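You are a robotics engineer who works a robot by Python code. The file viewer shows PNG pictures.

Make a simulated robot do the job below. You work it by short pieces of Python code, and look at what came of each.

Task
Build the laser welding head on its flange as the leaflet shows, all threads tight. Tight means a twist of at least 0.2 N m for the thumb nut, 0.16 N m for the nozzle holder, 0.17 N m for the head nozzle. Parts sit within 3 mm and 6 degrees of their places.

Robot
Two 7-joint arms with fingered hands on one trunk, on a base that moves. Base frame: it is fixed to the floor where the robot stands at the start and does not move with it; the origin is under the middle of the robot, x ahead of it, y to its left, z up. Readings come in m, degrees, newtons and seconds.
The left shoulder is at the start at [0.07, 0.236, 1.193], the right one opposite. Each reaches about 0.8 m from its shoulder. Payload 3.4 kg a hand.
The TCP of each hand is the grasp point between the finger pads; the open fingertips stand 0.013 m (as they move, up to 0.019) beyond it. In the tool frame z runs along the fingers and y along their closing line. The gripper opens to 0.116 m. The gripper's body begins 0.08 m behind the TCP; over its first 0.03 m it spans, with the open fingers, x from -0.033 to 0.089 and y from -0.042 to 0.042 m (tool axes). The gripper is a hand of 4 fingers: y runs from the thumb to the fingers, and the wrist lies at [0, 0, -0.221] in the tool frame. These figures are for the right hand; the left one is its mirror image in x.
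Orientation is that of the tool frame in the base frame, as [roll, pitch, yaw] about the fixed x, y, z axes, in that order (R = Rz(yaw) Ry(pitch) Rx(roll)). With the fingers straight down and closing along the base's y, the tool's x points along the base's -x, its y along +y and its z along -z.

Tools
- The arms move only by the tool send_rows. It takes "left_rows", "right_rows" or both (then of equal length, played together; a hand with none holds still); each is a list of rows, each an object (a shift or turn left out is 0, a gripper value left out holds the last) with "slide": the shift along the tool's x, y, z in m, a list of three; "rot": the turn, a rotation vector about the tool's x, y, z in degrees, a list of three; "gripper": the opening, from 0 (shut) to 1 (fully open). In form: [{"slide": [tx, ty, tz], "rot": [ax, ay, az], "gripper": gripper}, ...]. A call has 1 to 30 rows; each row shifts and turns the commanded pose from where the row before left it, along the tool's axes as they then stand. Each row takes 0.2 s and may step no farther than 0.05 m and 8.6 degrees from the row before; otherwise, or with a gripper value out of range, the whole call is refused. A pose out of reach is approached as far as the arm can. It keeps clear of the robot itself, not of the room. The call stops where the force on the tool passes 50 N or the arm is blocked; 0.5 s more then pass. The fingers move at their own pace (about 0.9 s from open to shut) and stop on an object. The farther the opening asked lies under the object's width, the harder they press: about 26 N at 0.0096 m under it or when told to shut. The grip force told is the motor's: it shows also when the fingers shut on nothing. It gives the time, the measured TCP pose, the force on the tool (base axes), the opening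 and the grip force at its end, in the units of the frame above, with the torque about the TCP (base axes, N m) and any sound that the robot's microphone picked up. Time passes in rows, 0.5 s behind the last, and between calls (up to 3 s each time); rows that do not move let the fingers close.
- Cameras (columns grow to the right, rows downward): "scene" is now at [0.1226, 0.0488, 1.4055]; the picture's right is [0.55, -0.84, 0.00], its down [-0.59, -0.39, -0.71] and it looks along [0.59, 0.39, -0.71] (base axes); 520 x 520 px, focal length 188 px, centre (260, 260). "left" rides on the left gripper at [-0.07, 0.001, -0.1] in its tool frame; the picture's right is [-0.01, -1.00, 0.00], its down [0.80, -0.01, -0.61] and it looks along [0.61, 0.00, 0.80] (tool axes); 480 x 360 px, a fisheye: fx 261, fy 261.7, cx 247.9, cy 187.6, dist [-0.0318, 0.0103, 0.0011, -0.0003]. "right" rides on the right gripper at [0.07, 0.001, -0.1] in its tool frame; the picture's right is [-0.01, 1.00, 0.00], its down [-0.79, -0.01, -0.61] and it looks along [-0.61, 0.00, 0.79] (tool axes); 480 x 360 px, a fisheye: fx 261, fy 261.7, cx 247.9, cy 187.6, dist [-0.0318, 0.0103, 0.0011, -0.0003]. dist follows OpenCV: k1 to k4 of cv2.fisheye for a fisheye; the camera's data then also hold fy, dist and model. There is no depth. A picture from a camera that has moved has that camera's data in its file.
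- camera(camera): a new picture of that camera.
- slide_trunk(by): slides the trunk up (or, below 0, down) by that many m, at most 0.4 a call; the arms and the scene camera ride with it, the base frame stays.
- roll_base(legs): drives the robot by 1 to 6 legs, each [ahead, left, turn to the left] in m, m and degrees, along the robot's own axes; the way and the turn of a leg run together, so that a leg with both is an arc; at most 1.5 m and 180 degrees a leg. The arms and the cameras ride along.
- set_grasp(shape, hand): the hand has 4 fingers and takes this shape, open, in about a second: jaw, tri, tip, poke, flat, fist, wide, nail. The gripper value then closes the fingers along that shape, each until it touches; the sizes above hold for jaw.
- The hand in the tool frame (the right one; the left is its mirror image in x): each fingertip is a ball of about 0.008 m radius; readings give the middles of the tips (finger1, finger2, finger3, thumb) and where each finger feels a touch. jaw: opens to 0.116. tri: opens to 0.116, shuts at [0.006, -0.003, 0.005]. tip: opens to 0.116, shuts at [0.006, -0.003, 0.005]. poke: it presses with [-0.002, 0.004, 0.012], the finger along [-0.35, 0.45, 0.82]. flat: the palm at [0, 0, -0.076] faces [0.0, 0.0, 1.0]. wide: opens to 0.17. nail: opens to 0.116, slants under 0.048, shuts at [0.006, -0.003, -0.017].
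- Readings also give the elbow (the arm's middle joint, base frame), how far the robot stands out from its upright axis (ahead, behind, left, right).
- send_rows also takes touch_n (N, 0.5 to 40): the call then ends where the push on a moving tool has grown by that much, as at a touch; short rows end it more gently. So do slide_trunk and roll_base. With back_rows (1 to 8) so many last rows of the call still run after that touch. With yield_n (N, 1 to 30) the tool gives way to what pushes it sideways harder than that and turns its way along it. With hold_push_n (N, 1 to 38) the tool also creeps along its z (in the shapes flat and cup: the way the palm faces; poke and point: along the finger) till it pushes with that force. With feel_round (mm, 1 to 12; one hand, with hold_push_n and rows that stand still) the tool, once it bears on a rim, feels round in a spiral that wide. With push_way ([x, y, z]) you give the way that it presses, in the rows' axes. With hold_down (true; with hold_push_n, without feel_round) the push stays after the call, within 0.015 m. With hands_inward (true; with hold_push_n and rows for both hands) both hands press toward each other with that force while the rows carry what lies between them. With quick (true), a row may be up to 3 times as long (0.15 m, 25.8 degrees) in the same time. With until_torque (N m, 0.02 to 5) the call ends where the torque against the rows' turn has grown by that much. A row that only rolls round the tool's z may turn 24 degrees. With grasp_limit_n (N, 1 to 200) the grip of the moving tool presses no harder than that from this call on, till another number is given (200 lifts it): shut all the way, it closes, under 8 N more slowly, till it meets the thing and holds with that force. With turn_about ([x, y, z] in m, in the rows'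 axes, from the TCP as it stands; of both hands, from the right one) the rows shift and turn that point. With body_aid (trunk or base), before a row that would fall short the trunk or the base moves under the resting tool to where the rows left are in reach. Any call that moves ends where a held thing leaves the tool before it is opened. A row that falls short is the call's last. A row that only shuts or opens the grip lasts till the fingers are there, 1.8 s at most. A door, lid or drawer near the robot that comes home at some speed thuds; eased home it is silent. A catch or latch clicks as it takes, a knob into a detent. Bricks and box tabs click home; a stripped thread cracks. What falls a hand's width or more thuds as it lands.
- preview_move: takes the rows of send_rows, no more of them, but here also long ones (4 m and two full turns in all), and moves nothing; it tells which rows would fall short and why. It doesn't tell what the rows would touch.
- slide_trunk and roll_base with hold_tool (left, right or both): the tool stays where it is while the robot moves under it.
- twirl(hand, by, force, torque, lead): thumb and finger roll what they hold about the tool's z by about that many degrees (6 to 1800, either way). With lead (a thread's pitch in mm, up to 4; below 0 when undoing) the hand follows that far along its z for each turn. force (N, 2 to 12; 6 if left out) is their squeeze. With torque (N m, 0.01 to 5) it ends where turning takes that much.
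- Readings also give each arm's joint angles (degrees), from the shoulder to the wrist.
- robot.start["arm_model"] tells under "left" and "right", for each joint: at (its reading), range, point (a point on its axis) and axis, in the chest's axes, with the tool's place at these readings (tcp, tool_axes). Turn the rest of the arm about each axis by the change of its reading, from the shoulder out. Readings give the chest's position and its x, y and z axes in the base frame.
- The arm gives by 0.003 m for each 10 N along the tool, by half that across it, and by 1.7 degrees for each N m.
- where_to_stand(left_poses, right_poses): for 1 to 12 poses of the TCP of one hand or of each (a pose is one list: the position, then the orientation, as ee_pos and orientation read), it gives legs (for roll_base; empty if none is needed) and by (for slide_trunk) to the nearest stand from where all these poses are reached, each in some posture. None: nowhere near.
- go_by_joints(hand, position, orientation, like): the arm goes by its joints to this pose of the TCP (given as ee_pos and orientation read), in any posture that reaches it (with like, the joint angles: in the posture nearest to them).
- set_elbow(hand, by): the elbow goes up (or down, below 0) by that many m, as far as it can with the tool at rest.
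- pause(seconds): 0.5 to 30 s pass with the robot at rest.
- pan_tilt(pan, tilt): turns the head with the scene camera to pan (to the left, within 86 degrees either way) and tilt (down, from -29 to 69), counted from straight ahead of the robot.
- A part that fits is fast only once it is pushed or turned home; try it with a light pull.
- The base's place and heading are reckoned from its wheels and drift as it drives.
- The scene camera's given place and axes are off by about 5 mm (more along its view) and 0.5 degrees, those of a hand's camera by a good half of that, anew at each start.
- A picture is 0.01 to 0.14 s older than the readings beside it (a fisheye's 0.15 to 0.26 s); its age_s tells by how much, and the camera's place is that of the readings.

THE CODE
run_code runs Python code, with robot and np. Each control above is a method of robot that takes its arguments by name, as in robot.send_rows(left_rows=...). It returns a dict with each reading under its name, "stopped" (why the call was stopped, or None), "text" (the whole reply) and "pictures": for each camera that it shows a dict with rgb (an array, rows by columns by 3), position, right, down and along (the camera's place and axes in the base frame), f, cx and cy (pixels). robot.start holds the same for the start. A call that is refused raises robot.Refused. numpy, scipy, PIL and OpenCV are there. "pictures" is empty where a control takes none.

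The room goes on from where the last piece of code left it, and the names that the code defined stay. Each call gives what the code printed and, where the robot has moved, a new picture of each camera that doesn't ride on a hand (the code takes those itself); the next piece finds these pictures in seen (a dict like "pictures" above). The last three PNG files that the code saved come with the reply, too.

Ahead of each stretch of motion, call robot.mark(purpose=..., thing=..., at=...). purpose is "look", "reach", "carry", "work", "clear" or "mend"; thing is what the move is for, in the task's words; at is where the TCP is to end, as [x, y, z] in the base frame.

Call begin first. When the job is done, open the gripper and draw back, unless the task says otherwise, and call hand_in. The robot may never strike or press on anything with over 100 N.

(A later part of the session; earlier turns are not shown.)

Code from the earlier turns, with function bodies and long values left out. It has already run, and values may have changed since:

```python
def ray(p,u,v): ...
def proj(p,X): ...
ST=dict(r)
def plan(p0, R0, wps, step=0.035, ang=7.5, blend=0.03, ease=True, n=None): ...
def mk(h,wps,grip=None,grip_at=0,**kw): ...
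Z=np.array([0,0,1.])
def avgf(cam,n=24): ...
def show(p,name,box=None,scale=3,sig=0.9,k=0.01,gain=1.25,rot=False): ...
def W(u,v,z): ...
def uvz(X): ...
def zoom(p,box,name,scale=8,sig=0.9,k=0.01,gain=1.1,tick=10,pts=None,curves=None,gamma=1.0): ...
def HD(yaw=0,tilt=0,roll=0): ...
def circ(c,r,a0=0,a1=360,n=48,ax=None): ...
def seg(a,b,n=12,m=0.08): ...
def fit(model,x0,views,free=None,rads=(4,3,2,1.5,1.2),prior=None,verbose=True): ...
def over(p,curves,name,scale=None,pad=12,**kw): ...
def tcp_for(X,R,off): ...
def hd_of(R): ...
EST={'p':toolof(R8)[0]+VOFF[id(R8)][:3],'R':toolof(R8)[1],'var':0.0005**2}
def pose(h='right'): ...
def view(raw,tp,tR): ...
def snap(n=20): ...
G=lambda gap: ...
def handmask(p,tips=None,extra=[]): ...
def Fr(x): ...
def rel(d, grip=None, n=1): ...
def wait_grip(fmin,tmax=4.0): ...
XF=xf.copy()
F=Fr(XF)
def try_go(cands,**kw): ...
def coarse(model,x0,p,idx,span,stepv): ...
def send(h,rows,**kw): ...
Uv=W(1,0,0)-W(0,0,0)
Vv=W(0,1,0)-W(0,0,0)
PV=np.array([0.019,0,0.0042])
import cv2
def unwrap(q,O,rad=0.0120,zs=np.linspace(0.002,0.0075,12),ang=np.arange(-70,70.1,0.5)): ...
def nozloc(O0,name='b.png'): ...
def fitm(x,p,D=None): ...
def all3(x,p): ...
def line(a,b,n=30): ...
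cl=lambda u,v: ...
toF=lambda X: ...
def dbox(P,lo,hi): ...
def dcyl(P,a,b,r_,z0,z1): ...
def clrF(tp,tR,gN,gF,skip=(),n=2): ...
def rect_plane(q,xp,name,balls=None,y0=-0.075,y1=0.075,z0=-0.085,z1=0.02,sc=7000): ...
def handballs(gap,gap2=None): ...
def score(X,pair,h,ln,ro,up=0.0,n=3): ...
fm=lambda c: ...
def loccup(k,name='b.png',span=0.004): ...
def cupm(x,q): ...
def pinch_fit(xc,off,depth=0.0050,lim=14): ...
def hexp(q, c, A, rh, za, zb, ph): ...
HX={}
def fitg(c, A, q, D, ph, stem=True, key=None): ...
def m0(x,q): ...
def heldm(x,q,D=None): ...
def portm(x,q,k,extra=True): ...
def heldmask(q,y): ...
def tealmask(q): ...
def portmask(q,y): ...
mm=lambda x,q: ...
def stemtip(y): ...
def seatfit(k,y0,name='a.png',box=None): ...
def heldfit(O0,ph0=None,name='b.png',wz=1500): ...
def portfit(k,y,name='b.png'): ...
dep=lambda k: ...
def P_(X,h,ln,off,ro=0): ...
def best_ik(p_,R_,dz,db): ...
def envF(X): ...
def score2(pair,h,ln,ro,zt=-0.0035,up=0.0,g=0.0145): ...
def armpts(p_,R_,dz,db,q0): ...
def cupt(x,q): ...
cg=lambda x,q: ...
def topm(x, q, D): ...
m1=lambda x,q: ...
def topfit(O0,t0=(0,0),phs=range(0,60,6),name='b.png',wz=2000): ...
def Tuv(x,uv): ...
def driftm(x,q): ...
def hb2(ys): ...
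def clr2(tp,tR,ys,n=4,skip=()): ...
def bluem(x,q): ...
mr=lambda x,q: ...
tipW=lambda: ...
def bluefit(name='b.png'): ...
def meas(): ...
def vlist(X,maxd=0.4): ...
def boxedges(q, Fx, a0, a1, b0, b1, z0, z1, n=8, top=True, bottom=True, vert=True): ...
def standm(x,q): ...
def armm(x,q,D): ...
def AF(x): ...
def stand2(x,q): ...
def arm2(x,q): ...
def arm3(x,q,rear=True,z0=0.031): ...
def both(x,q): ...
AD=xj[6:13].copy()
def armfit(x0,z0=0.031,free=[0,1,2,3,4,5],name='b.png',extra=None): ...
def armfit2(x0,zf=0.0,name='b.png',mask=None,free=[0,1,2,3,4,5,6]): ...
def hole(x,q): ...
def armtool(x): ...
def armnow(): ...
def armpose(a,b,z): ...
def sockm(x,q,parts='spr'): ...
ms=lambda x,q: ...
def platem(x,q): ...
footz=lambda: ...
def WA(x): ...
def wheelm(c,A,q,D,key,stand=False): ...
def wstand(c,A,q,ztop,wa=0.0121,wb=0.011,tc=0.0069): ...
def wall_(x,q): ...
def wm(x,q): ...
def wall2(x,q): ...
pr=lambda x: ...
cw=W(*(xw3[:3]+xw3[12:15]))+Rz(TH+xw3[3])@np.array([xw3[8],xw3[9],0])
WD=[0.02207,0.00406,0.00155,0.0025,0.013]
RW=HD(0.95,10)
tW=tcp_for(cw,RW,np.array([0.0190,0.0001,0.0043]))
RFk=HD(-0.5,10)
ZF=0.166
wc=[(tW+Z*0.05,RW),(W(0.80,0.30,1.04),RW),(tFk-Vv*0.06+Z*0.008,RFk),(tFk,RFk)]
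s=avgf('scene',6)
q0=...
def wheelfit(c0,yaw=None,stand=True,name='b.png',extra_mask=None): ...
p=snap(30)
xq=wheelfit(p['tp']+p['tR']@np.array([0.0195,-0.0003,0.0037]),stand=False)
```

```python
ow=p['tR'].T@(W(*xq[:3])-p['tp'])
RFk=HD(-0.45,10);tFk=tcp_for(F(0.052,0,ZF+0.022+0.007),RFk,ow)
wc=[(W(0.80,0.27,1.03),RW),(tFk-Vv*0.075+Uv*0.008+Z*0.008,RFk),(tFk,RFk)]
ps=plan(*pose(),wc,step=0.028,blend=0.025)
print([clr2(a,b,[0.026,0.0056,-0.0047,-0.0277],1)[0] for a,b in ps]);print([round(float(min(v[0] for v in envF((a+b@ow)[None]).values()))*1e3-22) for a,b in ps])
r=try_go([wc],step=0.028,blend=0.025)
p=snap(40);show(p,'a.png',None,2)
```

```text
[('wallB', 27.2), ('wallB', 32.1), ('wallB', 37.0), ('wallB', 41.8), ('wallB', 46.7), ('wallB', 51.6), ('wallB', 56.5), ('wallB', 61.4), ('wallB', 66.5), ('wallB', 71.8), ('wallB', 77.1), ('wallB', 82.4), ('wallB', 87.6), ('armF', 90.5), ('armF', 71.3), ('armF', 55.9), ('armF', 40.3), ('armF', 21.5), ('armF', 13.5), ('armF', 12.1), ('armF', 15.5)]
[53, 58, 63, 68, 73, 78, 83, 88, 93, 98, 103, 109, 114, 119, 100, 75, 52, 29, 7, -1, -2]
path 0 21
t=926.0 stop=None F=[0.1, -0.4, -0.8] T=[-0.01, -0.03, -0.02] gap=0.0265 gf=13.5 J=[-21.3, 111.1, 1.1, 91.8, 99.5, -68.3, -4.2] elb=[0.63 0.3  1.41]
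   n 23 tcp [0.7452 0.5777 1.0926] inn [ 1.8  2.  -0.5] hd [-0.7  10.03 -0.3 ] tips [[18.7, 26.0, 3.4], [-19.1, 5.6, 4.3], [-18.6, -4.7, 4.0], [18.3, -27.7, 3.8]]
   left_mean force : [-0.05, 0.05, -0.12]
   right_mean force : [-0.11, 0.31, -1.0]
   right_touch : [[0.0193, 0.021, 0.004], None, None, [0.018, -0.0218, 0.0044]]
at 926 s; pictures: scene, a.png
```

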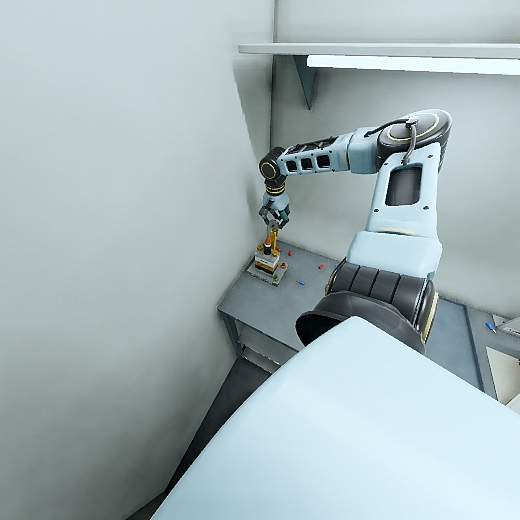

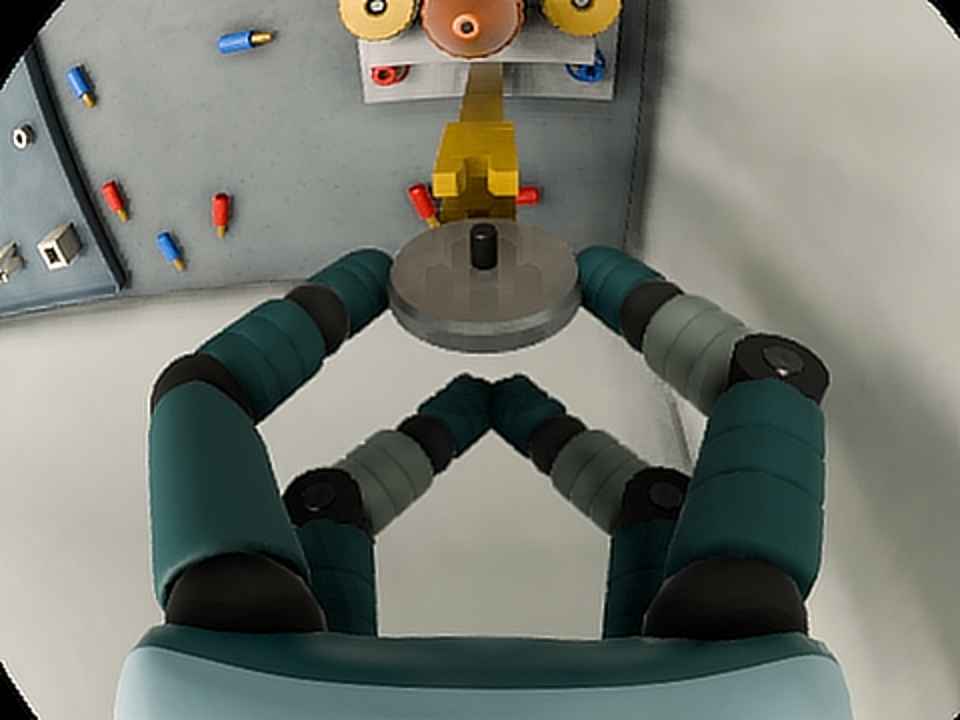

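```python
xq=wheelfit(p['tp']+p['tR']@ow,stand=False,name='c.png');ow=p['tR'].T@(W(*xq[:3])-p['tp'])
def forkm(x,q,plate=True):
    # x: centre of the fork's top (bench frame), yaw
    Fx=Fr(x);sb,zh,wa,wb,L,tc,ws=AD;h=L-zh;o=[]
    for s in (-1,1):
        o+=[seg(Fx(-wa,s*wb,-h),Fx(-wa,s*wb,0),16),seg(Fx(-wa,s*wb,0),Fx(-wa,s*0.0052,0),6,0.12),seg(Fx(-wa+tc,s*wb,0),Fx(-wa+tc,s*0.0052,0),6,0.12),seg(Fx(-wa,s*wb,0),Fx(-wa+tc,s*wb,0),6,0.12),seg(Fx(-sb,s*sb,-0.105),Fx(-sb,s*sb,-h-0.02),10)]
    o+=[seg(Fx(-wa,-wb,-h),Fx(-wa,wb,-h),14)]
    if plate:o+=platem(np.array([x[0]-0.052,x[1]+0.0005,x[2]-ZF])+np.r_[x[4:6],0],q)
    return o
def forkfit(name='b.png',plate=True):
    c,A=WA(xq);m=np.zeros((360,480),np.uint8)
    cv2.fillConvexPoly(m,cv2.convexHull(proj(p,np.vstack([circ(c+s*0.004*A[:,0],0.022,ax=A[:,[1,2,0]]) for s in (-1,1)])).round().astype(np.int32)),1)
    p['mask']=(cv2.dilate(m,np.ones((3,3),np.uint8))>0)|handmask(p);mm=lambda x,q:forkm(x,q,plate)
    x0=np.r_[uvz(F(0.052,0,ZF)),XF[3],0,0];x=coarse(mm,x0,p,[0,1,2],[0.004,0.004,0.003],[0.0004]*3)
    x=fit(mm,x,[p],free=[0,1,2,3,4,5] if plate else [0,1,2,3],rads=(2,1.5,1.2),prior=lambda x:np.r_[x[4:6]*500,(x[3]-XF[3])*0.5]);over(p,mm(x,p),name,pad=6)
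    print('fork',((x[:3]-x0[:3])*1e3).round(2),x[3].round(2),(x[4:]*1e3).round(2),'wheel rel fork top',((xq[:3]-x[:3])*1e3).round(2),'yaw',(xq[3]-x[3]).round(1),'axle tilt',xq[4].round(1));return x
xk2=forkfit();xk3=forkfit('a.png',plate=False)
```

```text
med|res| 0.1 n 97 / 148
wheel [ 727.35  577.33 1084.87] [-0.6  0.9] in tool [18.96 -0.58  4.52]
  med|res| 0.11 n 183 / 186
fork [ 1.6  -1.14 -2.07] -0.63 [-0.36 -0.03] wheel rel fork top [ 0.22  2.64 29.87] yaw 0.0 axle tilt 0.9
  med|res| 0.17 n 98 / 102
fork [ 1.97 -1.17 -2.88] -0.71 [0. 0.] wheel rel fork top [-0.16  2.67 30.69] yaw 0.1 axle tilt 0.9
at 926 s; pictures: c.png, b.png, a.png
```

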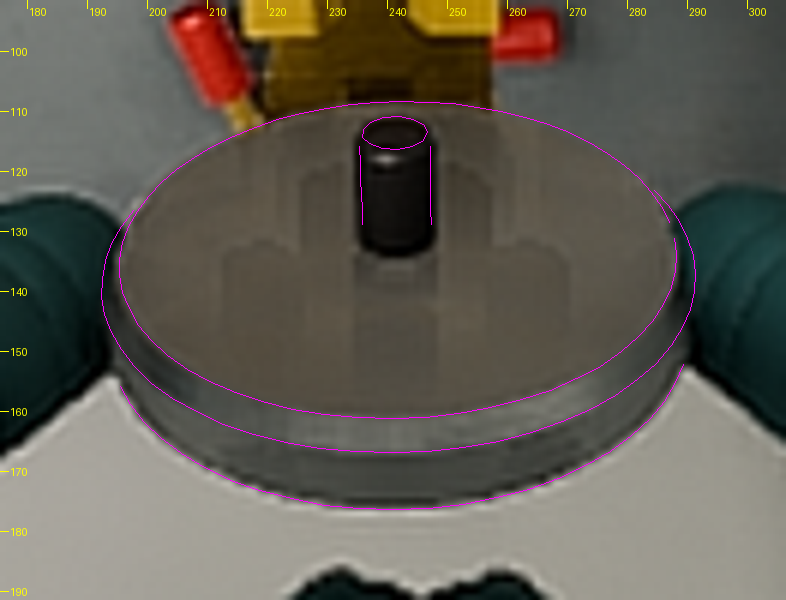

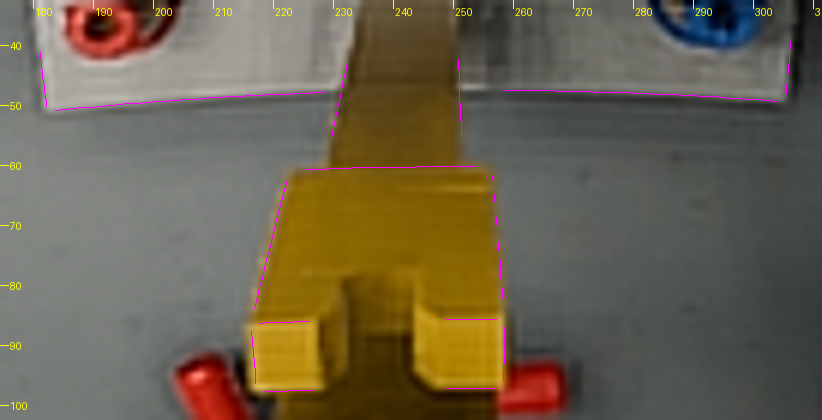

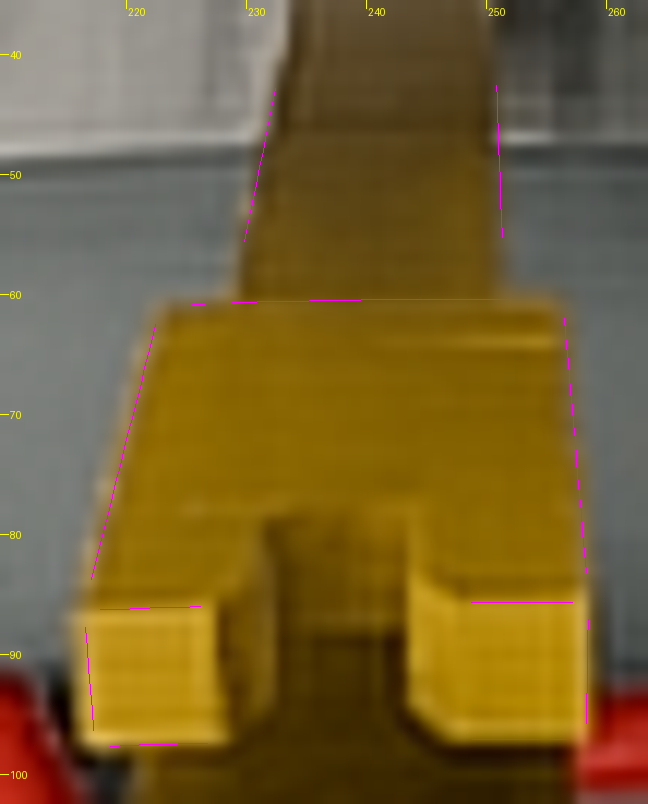

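```python
d=W(*(xk2[:3]-uvz(F(0.052,0,ZF))));EST['p']=EST['p']-d;EST['var']=0.0002**2
r=send('right',rel(W(-0.0001,-0.00265,-0.003))+rel(-Z*0.002)+rel(-Z*0.019,n=6)+[{}],touch_n=2.5)
p=snap(40);xq=wheelfit(p['tp']+p['tR']@ow,stand=True,name='c.png');show(p,'a.png',(180,60,305,190),7,gain=1.4)
def forkfit2(name='b.png'):
    p['mask']=None;p.pop('mask')
    mm=lambda x,q:[o for i,o in enumerate(forkm(np.r_[x,0,0],q,False)) if i not in (4,9)]
    x0=np.r_[uvz(F(0.052,0,ZF)),XF[3]];x=coarse(mm,x0,p,[0,1,2],[0.003,0.003,0.002],[0.0004]*3)
    x=fit(mm,x,[p],free=[0,1,2],rads=(2,1.5,1.2));over(p,mm(x,p),name,pad=12)
    print('fork',((x[:3]-x0[:3])*1e3).round(2),'wheel rel fork top',((xq[:3]-x[:3])*1e3).round(2));return x
xk4=forkfit2()
```

```text
t=928.1 stop=None F=[0.4, -0.3, -0.2] T=[0.03, -0.02, -0.04] gap=0.0265 gf=14.2 J=[-24.8, 110.1, 1.6, 92.1, 97.9, -65.4, -3.1] elb=[0.64 0.31 1.4 ]
   n 9 tcp [0.7436 0.5761 1.0705] inn [ 1.5 -1.  -2.5] hd [-0.67 10.01 -0.29] tips [[18.7, 26.0, 3.4], [-19.1, 5.6, 4.3], [-18.6, -4.7, 4.0], [18.3, -27.7, 3.8]]
   right_touch : [[0.0192, 0.0217, 0.0039], None, None, [0.0179, -0.0218, 0.0042]]
  med|res| 0.12 n 80 / 107
wheel [ 725.7   575.75 1062.88] [-0.7  1.2] in tool [18.99 -0.59  4.4 ]
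  med|res| 0.26 n 78 / 82
fork [ 0.38  0.75 -0.04] wheel rel fork top [-0.21 -0.84  5.86]
at 928 s; pictures: scene, c.png, a.png, b.png
```

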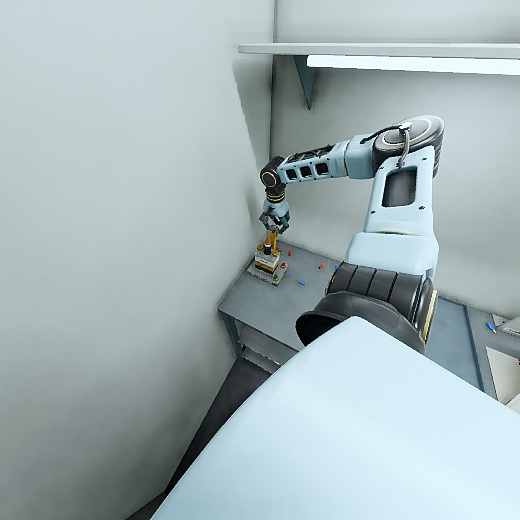

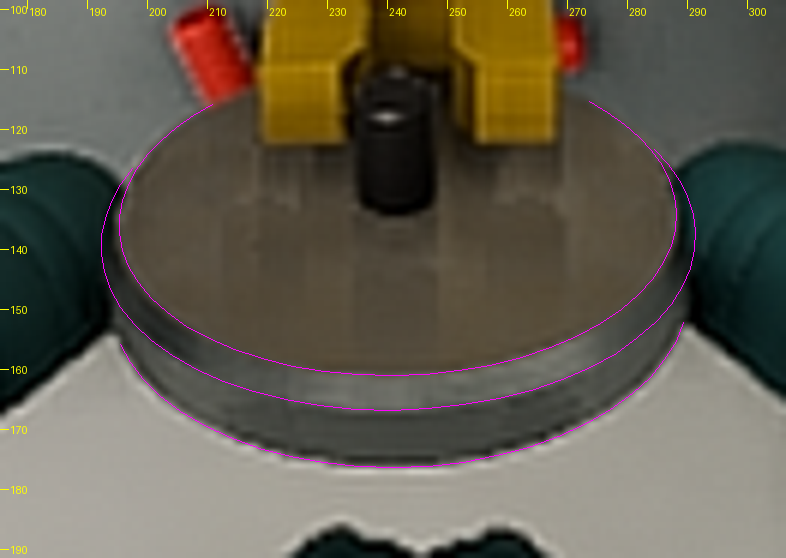

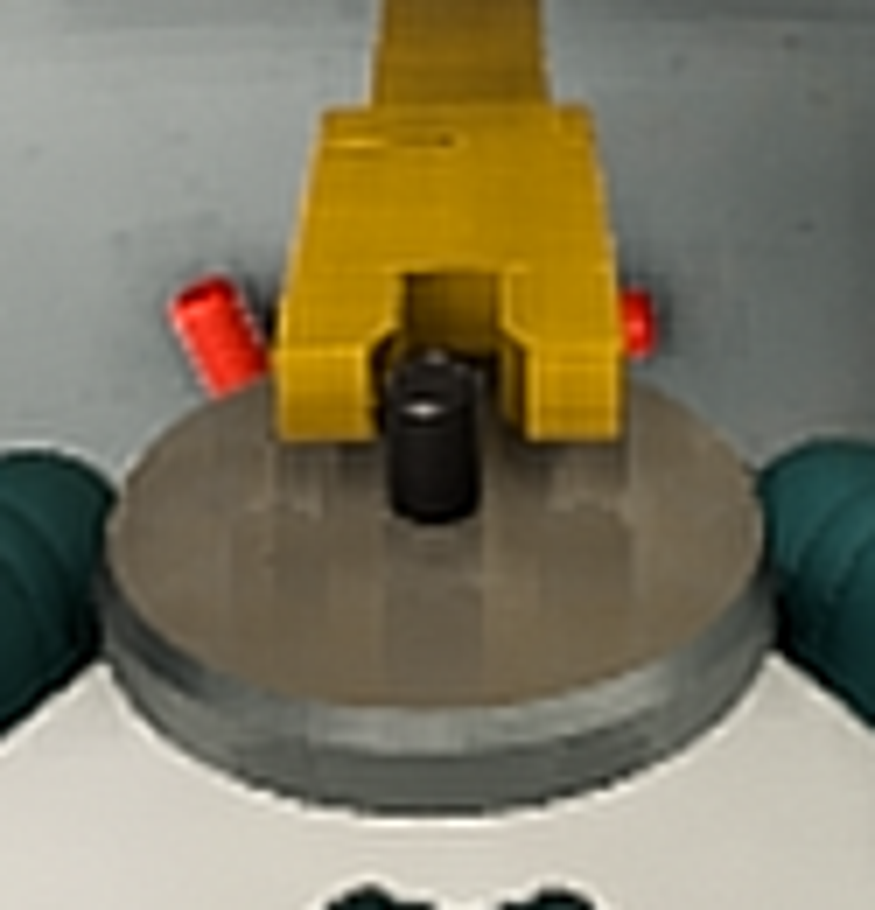

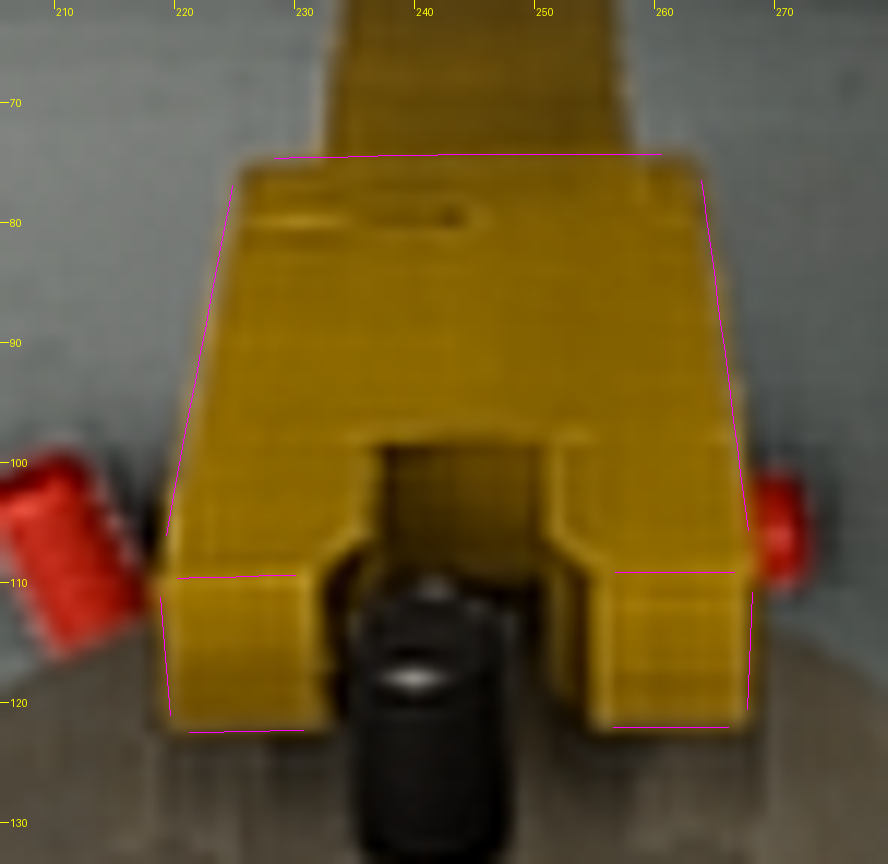

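```python
d=W(*(xk4[:3]-uvz(F(0.052,0,ZF))));EST['p']=EST['p']-d;EST['var']=0.0002**2;ow=p['tR'].T@(W(*xq[:3])-p['tp'])
wrel=lambda:((toF(EST['p']+EST['R']@ow)-np.array([0.052,0,ZF]))*1e3).round(1)
r=send('right',rel(W(0.0002,0.0008,-0.002))+rel(-Z*0.010,n=5),touch_n=3.5,grasp_limit_n=20)
print('wheel rel fork top',wrel(),r.get('heard'))
robot.mark(purpose='work',thing='wheel',at=(EST['p']-Z*0.003).tolist())
if wrel()[2]<-3 and not r.get('heard'):
    r=send('right',rel(-Z*0.0072,n=7)+[{},{}],touch_n=9)
    print('wheel rel fork top',wrel(),r.get('heard'))
p=snap(40);show(p,'a.png',(180,60,305,190),7,gain=1.4)
```

```text
t=929.8 stop=None F=[0.0, 0.2, -1.1] T=[0.02, -0.01, 0.01] gap=0.0258 gf=20.2 J=[-28.3, 110.1, 3.1, 91.4, 97.7, -63.5, -2.8] elb=[0.63 0.31 1.4 ]
   n 6 tcp [0.7436 0.5762 1.0584] inn [ 1.6  0.1 -1.8] hd [-0.62 10.01 -0.3 ] tips [[19.6, 25.1, 5.4], [-19.1, 5.6, 4.3], [-19.2, -3.9, 4.7], [17.5, -26.4, 4.3]]
   right_touch : [[0.0194, 0.0207, 0.0045], None, None, [0.0189, -0.022, 0.004]]
wheel rel fork top [ 0.1 -0.  -6.3] None
t=931.7 stop=stopped in row 7 (right hand): the force on the tool changed by as much as was asked; the commanded pose now lies on the row's line, as far along as the tool got F=[0.4, -0.5, 2.6] T=[-0.02, 0.03, -0.01] gap=0.0259 gf=19.8 J=[-28.5, 110.0, 3.3, 91.2, 97.8, -63.5, -3.0] elb=[0.64 0.31 1.4 ]
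   n 9 tcp [0.745  0.5752 1.0562] inn [ 1.5 -1.   5. ] hd [-0.65  9.85 -0.28] tips [[19.6, 25.1, 5.4], [-19.1, 5.6, 4.3], [-19.2, -3.9, 4.7], [17.7, -27.3, 3.2]]
   right_touch : [[0.0184, 0.0209, 0.0043], None, None, [0.0178, -0.0217, 0.0044]]
   heard : snap
   stopped in row 7 (right hand) : the force on the tool changed by as much as was asked; the commanded pose now lies on the row's line, as far along as the tool got
wheel rel fork top [ 1.5 -1.  -8.5] snap
at 932 s; pictures: scene, a.png
```

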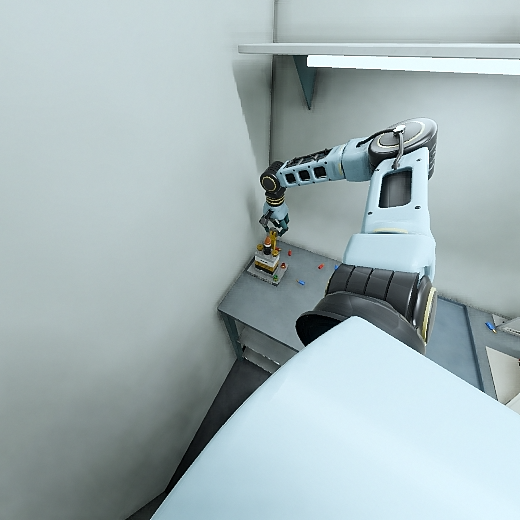

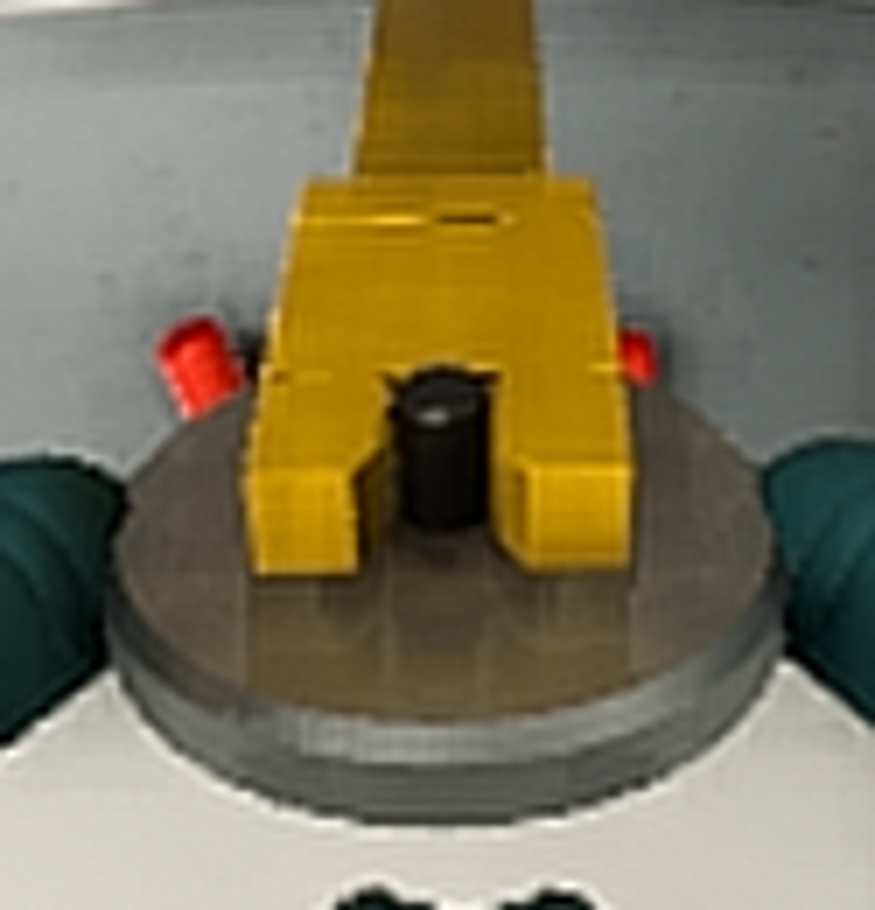

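```python
r=send('right',rel(Z*0.0036,n=3)+[{},{}],touch_n=8)
print('pull',r.get('right_mean force'))
robot.mark(purpose='clear',thing='wheel',at=(EST['p']+Z*0.04).tolist())
r=send('right',[{'gripper':G(0.066)}],reset=True)
p=snap(30);xq=wheelfit(p['tp']+p['tR']@ow,stand=True,name='c.png');xk5=forkfit2();show(p,'a.png',(150,0,340,200),4.6,gain=1.3)
```

```text
t=932.9 stop=None F=[-0.6, 0.4, -4.8] T=[0.08, -0.08, -0.02] gap=0.0258 gf=19.7 J=[-27.6, 109.9, 2.7, 91.8, 97.4, -63.8, -2.6] elb=[0.64 0.31 1.4 ]
   n 5 tcp [0.7452 0.5755 1.0582] inn [ 0.2  0.5 -3.1] hd [-0.66  9.93 -0.29] tips [[19.6, 25.1, 5.4], [-19.1, 5.6, 4.3], [-19.2, -3.9, 4.7], [18.2, -26.7, 3.3]]
   left_mean force : [0.28, 0.22, -0.17]
   right_mean force : [-0.73, -0.25, -3.72]
   right_touch : [[0.0193, 0.0204, 0.0048], None, None, [0.0184, -0.0225, 0.0039]]
pull [-0.73, -0.25, -3.72]
t=934.4 stop=None F=[-0.2, -0.6, -0.2] T=[0.0, -0.04, 0.02] gap=0.0654 gf=0.1 J=[-27.6, 109.9, 2.8, 91.6, 97.6, -64.0, -2.8] elb=[0.64 0.31 1.4 ]
   n 1 tcp [0.7438 0.5755 1.0593] inn [-1.4  0.   1.1] hd [-0.71  9.94 -0.33] tips [[19.2, 41.4, 5.4], [-18.5, 42.0, 5.3], [-18.4, -41.3, 5.2], [18.4, -40.6, 4.4]]
   left_mean force : [-0.07, -0.4, 0.12]
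   right_mean force : [-0.23, -0.22, -1.38]
  med|res| 0.12 n 94 / 107
wheel [ 726.    575.91 1049.93] [-0.8 -0.2] in tool [19.15  0.24  6.17]
  med|res| 0.24 n 80 / 82
fork [ 0.31 -0.06  0.93] wheel rel fork top [ 0.16  0.14 -8.07]
at 934 s; pictures: scene, c.png, b.png, a.png
```

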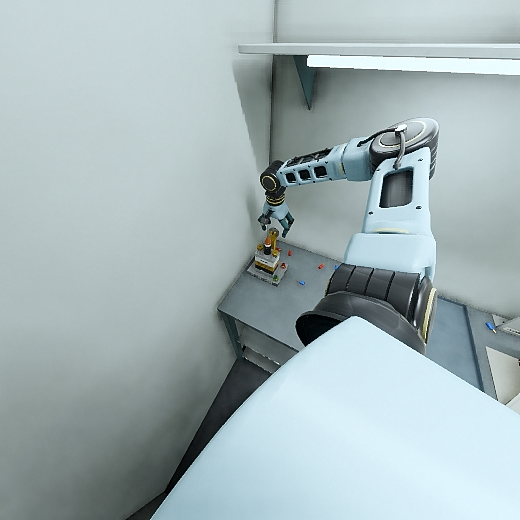

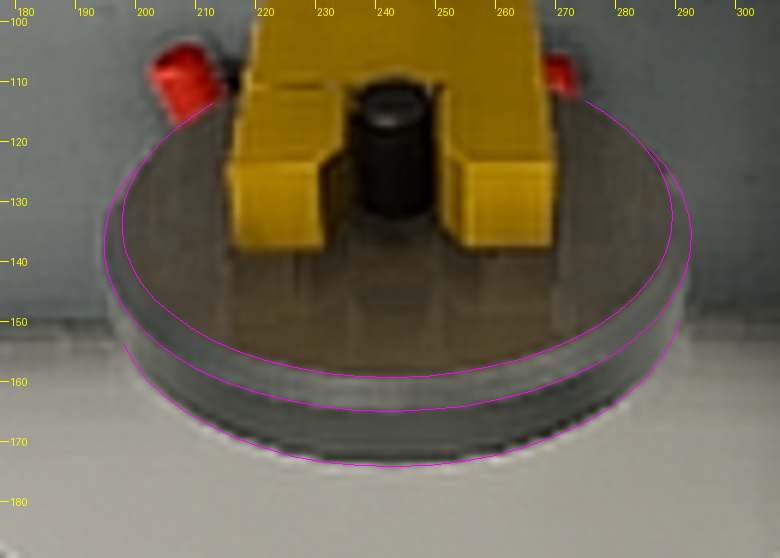

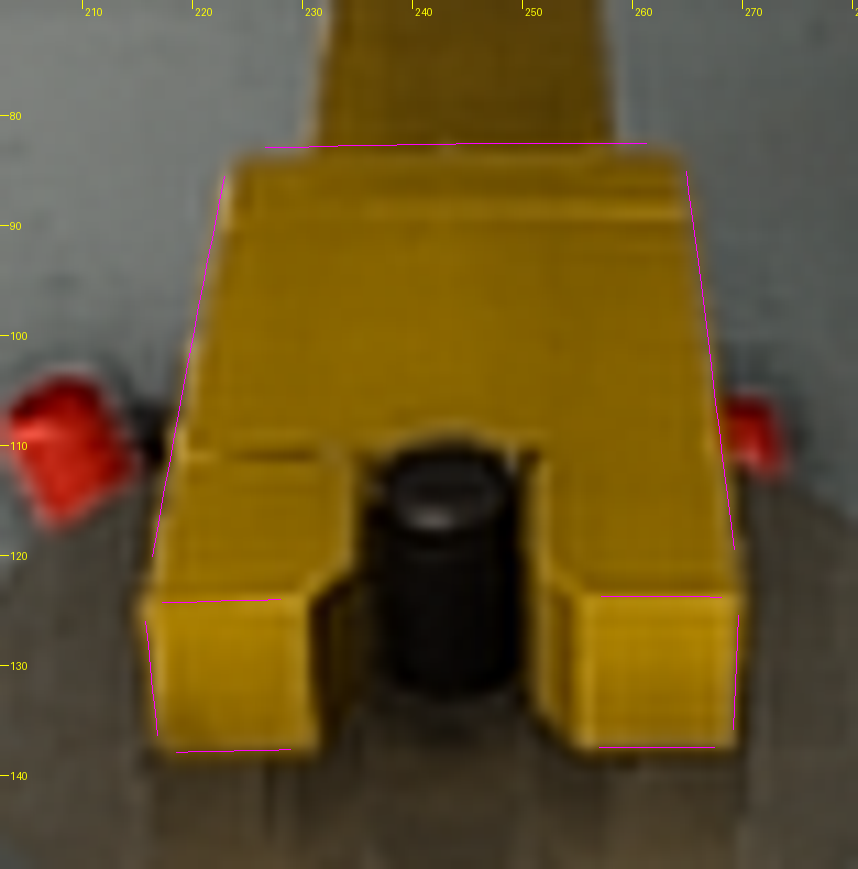

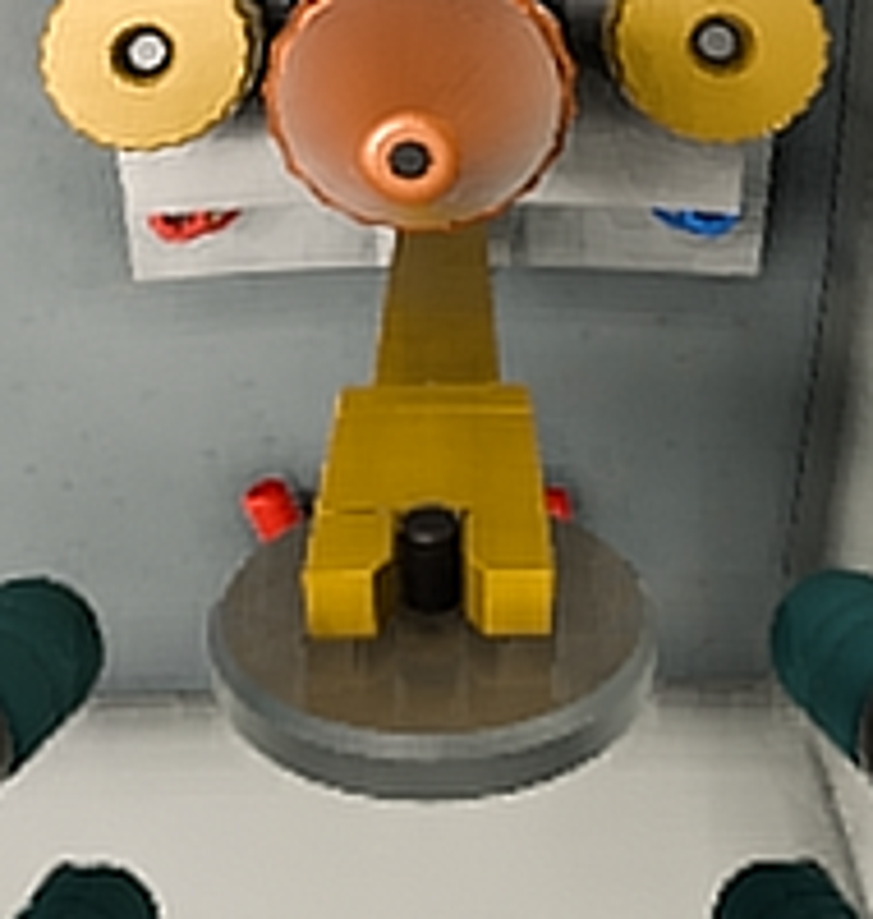

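```python
p0,R0=pose()
REnd=HD(62,24);tEnd=W(0.635,0.375,1.03)
w=[(p0+Z*0.05,R0),(W(0.715,0.47,1.10),HD(20,14)),(tEnd,REnd)]
ps=plan(p0,R0,w,step=0.03,blend=0.012);q0=np.array(ST['right_joint angles']);cwh=F(0.052,0,ZF-0.008)
for a,b in ps:
    hb=handballs(0.066);P=a+hb[:,:3]@b.T;dW=(np.linalg.norm(P-cwh,axis=1)-0.022-hb[:,3]).min()
    q0,m,e,pts=armpts(a,b,0,(0,0,0),q0);print(uvz(a).round(3),fm(clrF(a,b,0.066,0.066))[0],'wheel',round(dW*1e3),m,pts[3].round(2))
rows=mk('right',w,step=0.03,blend=0.012,grip=1.0,grip_at=6);print(robot.preview_move(right_rows=rows)['text'][:200])
vq=view(p['raw'],tEnd,REnd);print(proj(vq,np.array([F(-0.045,-0.075,-0.02),F(0.075,-0.075,-0.02),F(-0.045,0.075,-0.02),F(0,0,0.18),F(0.052,0,0.18)])).round())
```

```text
[0.744 0.575 1.073] ('armF', 20.5) wheel 14 41 [0.64 0.3  1.39]
[0.744 0.575 1.101] ('armF', 31.0) wheel 29 40 [0.64 0.29 1.4 ]
[0.738 0.555 1.108] ('armF', 25.5) wheel 24 41 [0.64 0.26 1.4 ]
[0.731 0.528 1.105] ('armF', 22.6) wheel 21 37 [0.63 0.23 1.4 ]
[0.723 0.501 1.103] ('armF', 32.2) wheel 31 30 [0.62 0.2  1.41]
[0.716 0.474 1.1  ] ('armF', 47.9) wheel 46 23 [0.61 0.17 1.41]
[0.703 0.456 1.09 ] ('armF', 59.6) wheel 58 17 [0.6  0.15 1.41]
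[0.69  0.44  1.078] ('noz', 73.8) wheel 74 12 [0.58 0.13 1.41]
[0.676 0.424 1.066] ('nuts', 82.1) wheel 95 8 [0.57 0.11 1.42]
[0.663 0.408 1.055] ('nuts', 91.3) wheel 118 4 [0.55 0.12 1.45]
[0.65  0.392 1.043] ('nuts', 107.0) wheel 143 2 [0.54 0.14 1.48]
[0.64  0.381 1.034] ('nuts', 121.7) wheel 163 1 [0.54 0.15 1.5 ]
[0.635 0.375 1.03 ] ('nuts', 129.3) wheel 173 1 [0.54 0.16 1.5 ]
every row is in reach
right fingertips at the last pose, as now bent (base frame): [[0.459, 0.537, 1.017], [0.465, 0.571, 1.033], [0.546, 0.555, 1.033], [0.539, 0.521, 1.018]]
[[301. 109.]
 [216. 139.]
 [329. 169.]
 [299. 296.]
 [259. 299.]]
at 934 s; pictures: scene
```

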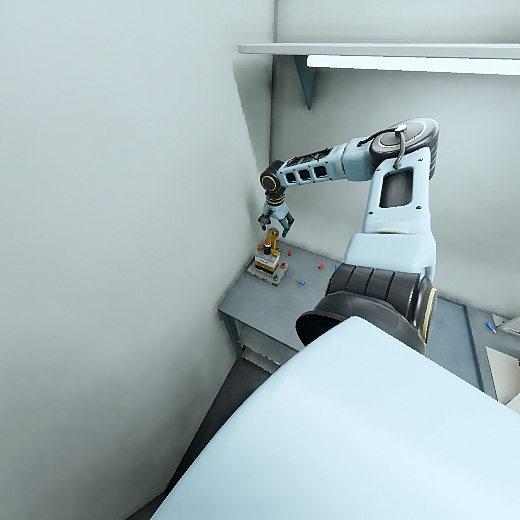

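```python
REnd=HD(88,26);tEnd=W(0.70,0.385,1.02)
w=[(p0+Z*0.05,R0),(W(0.735,0.48,1.10),HD(22,14)),(tEnd,REnd)]
ps=plan(p0,R0,w,step=0.03,blend=0.012,ang=8);q0=np.array(ST['right_joint angles']);ms=[]
for a,b in ps:
    hb=handballs(0.066 if len(ms)<7 else 0.116);P=a+hb[:,:3]@b.T;dW=(np.linalg.norm(P-cwh,axis=1)-0.022-hb[:,3]).min()
    q0,m,e,pts=armpts(a,b,0,(0,0,0),q0);ms.append((float(clrF(a,b,0.066,0.066)[0][1]),round(dW*1e3),m,pts[3].round(2).tolist()))
print(ms)
if min(m[0] for m in ms)>12 and min(m[1] for m in ms)>10 and max(m[3][2] for m in ms)<1.5:
    robot.mark(purpose='clear',thing='laser welding head',at=tEnd.tolist())
    r=try_go([w],step=0.03,blend=0.012,ang=8,grip=1.0,grip_at=8)
    p=snap(40);show(p,'a.png',None,2);show(p,'b.png',(170,95,335,325),4.3,gain=1.3)
```

```text
[(20.5, 14, 41, [0.64, 0.3, 1.39]), (31.4, 30, 40, [0.64, 0.29, 1.4]), (24.6, 22, 41, [0.64, 0.26, 1.4]), (21.3, 20, 37, [0.63, 0.23, 1.4]), (33.9, 35, 31, [0.62, 0.2, 1.41]), (44.3, 43, 26, [0.61, 0.17, 1.4]), (50.7, 47, 23, [0.6, 0.15, 1.4]), (60.3, 43, 21, [0.59, 0.14, 1.4]), (73.0, 59, 19, [0.58, 0.13, 1.41]), (78.1, 77, 17, [0.57, 0.12, 1.42]), (82.6, 97, 15, [0.57, 0.12, 1.42]), (91.1, 118, 13, [0.56, 0.11, 1.42]), (102.9, 139, 12, [0.55, 0.09, 1.4]), (113.4, 150, 10, [0.55, 0.08, 1.38]), (118.7, 150, 10, [0.54, 0.08, 1.38])]
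path 0 15
t=938.5 stop=None F=[0.2, 0.3, -0.3] T=[0.01, -0.01, 0.0] gap=0.1154 gf=0.2 J=[62.5, 134.4, -102.8, 118.9, 115.9, -31.5, -135.9] elb=[0.55 0.1  1.4 ]
   n 17 tcp [0.7007 0.3853 1.019 ] inn [ 1.3  0.5 -1.7] hd [88.28 26.    0.28] tips [[19.0, 67.3, 5.0], [-18.8, 66.6, 5.6], [-19.0, -65.7, 5.4], [18.4, -66.1, 5.4]]
   left_mean force : [-0.26, 0.2, -0.16]
   right_mean force : [-0.11, -0.09, -0.11]
at 939 s; pictures: scene, a.png, b.png
```

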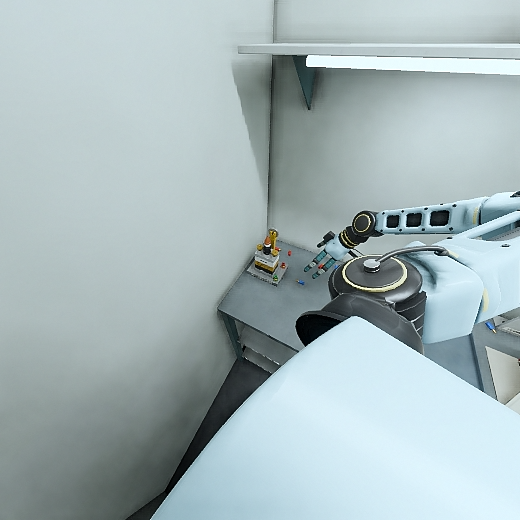

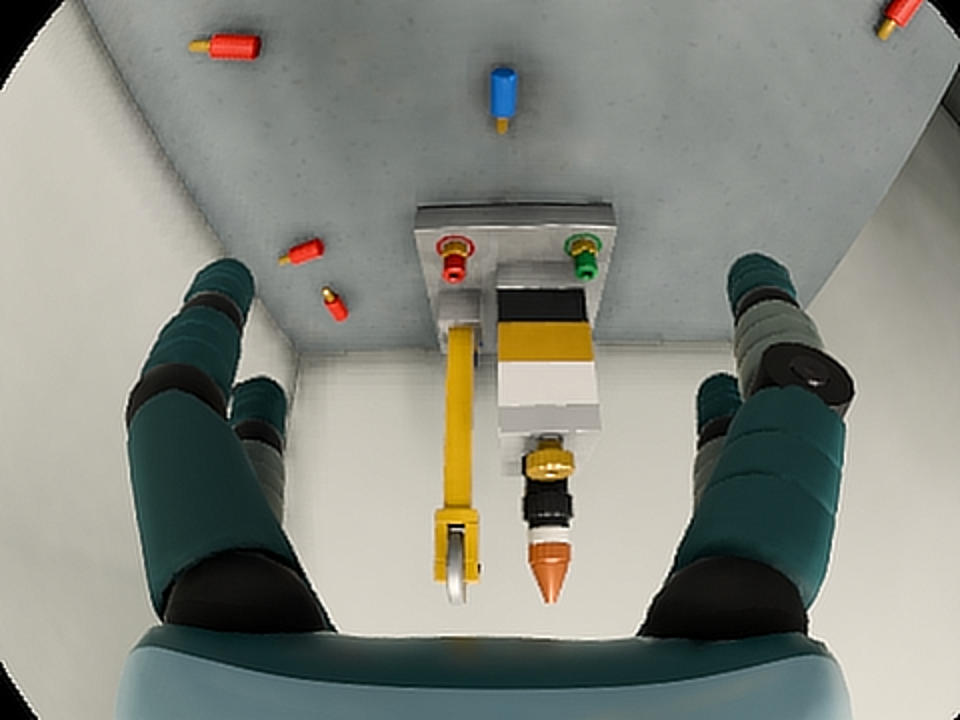

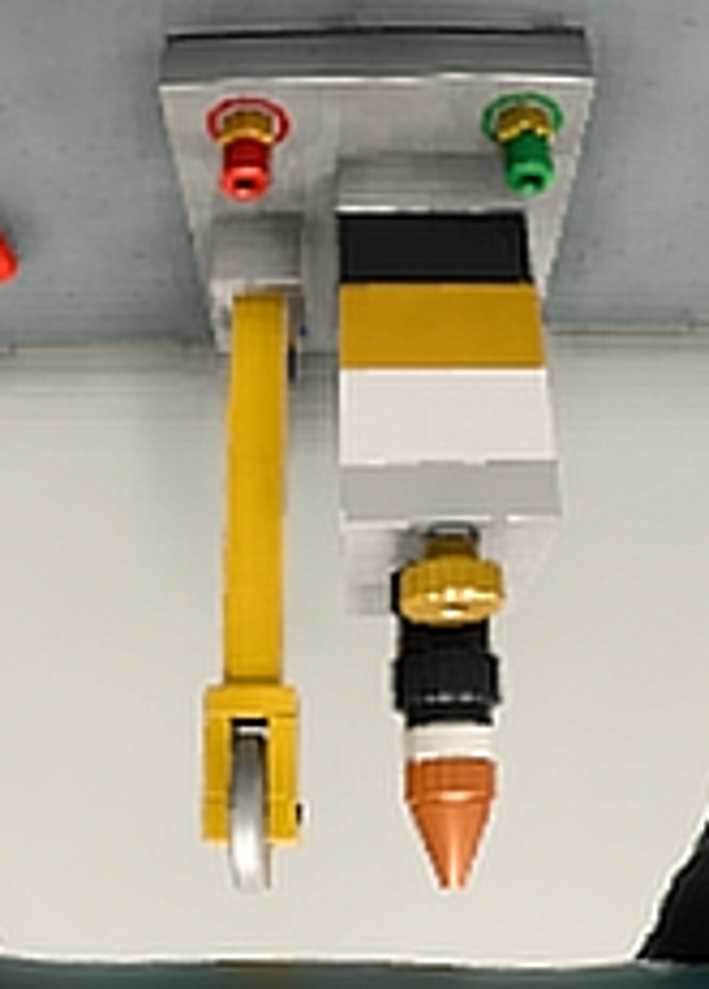

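Request:
hand_in()

```text
Handed in.
```

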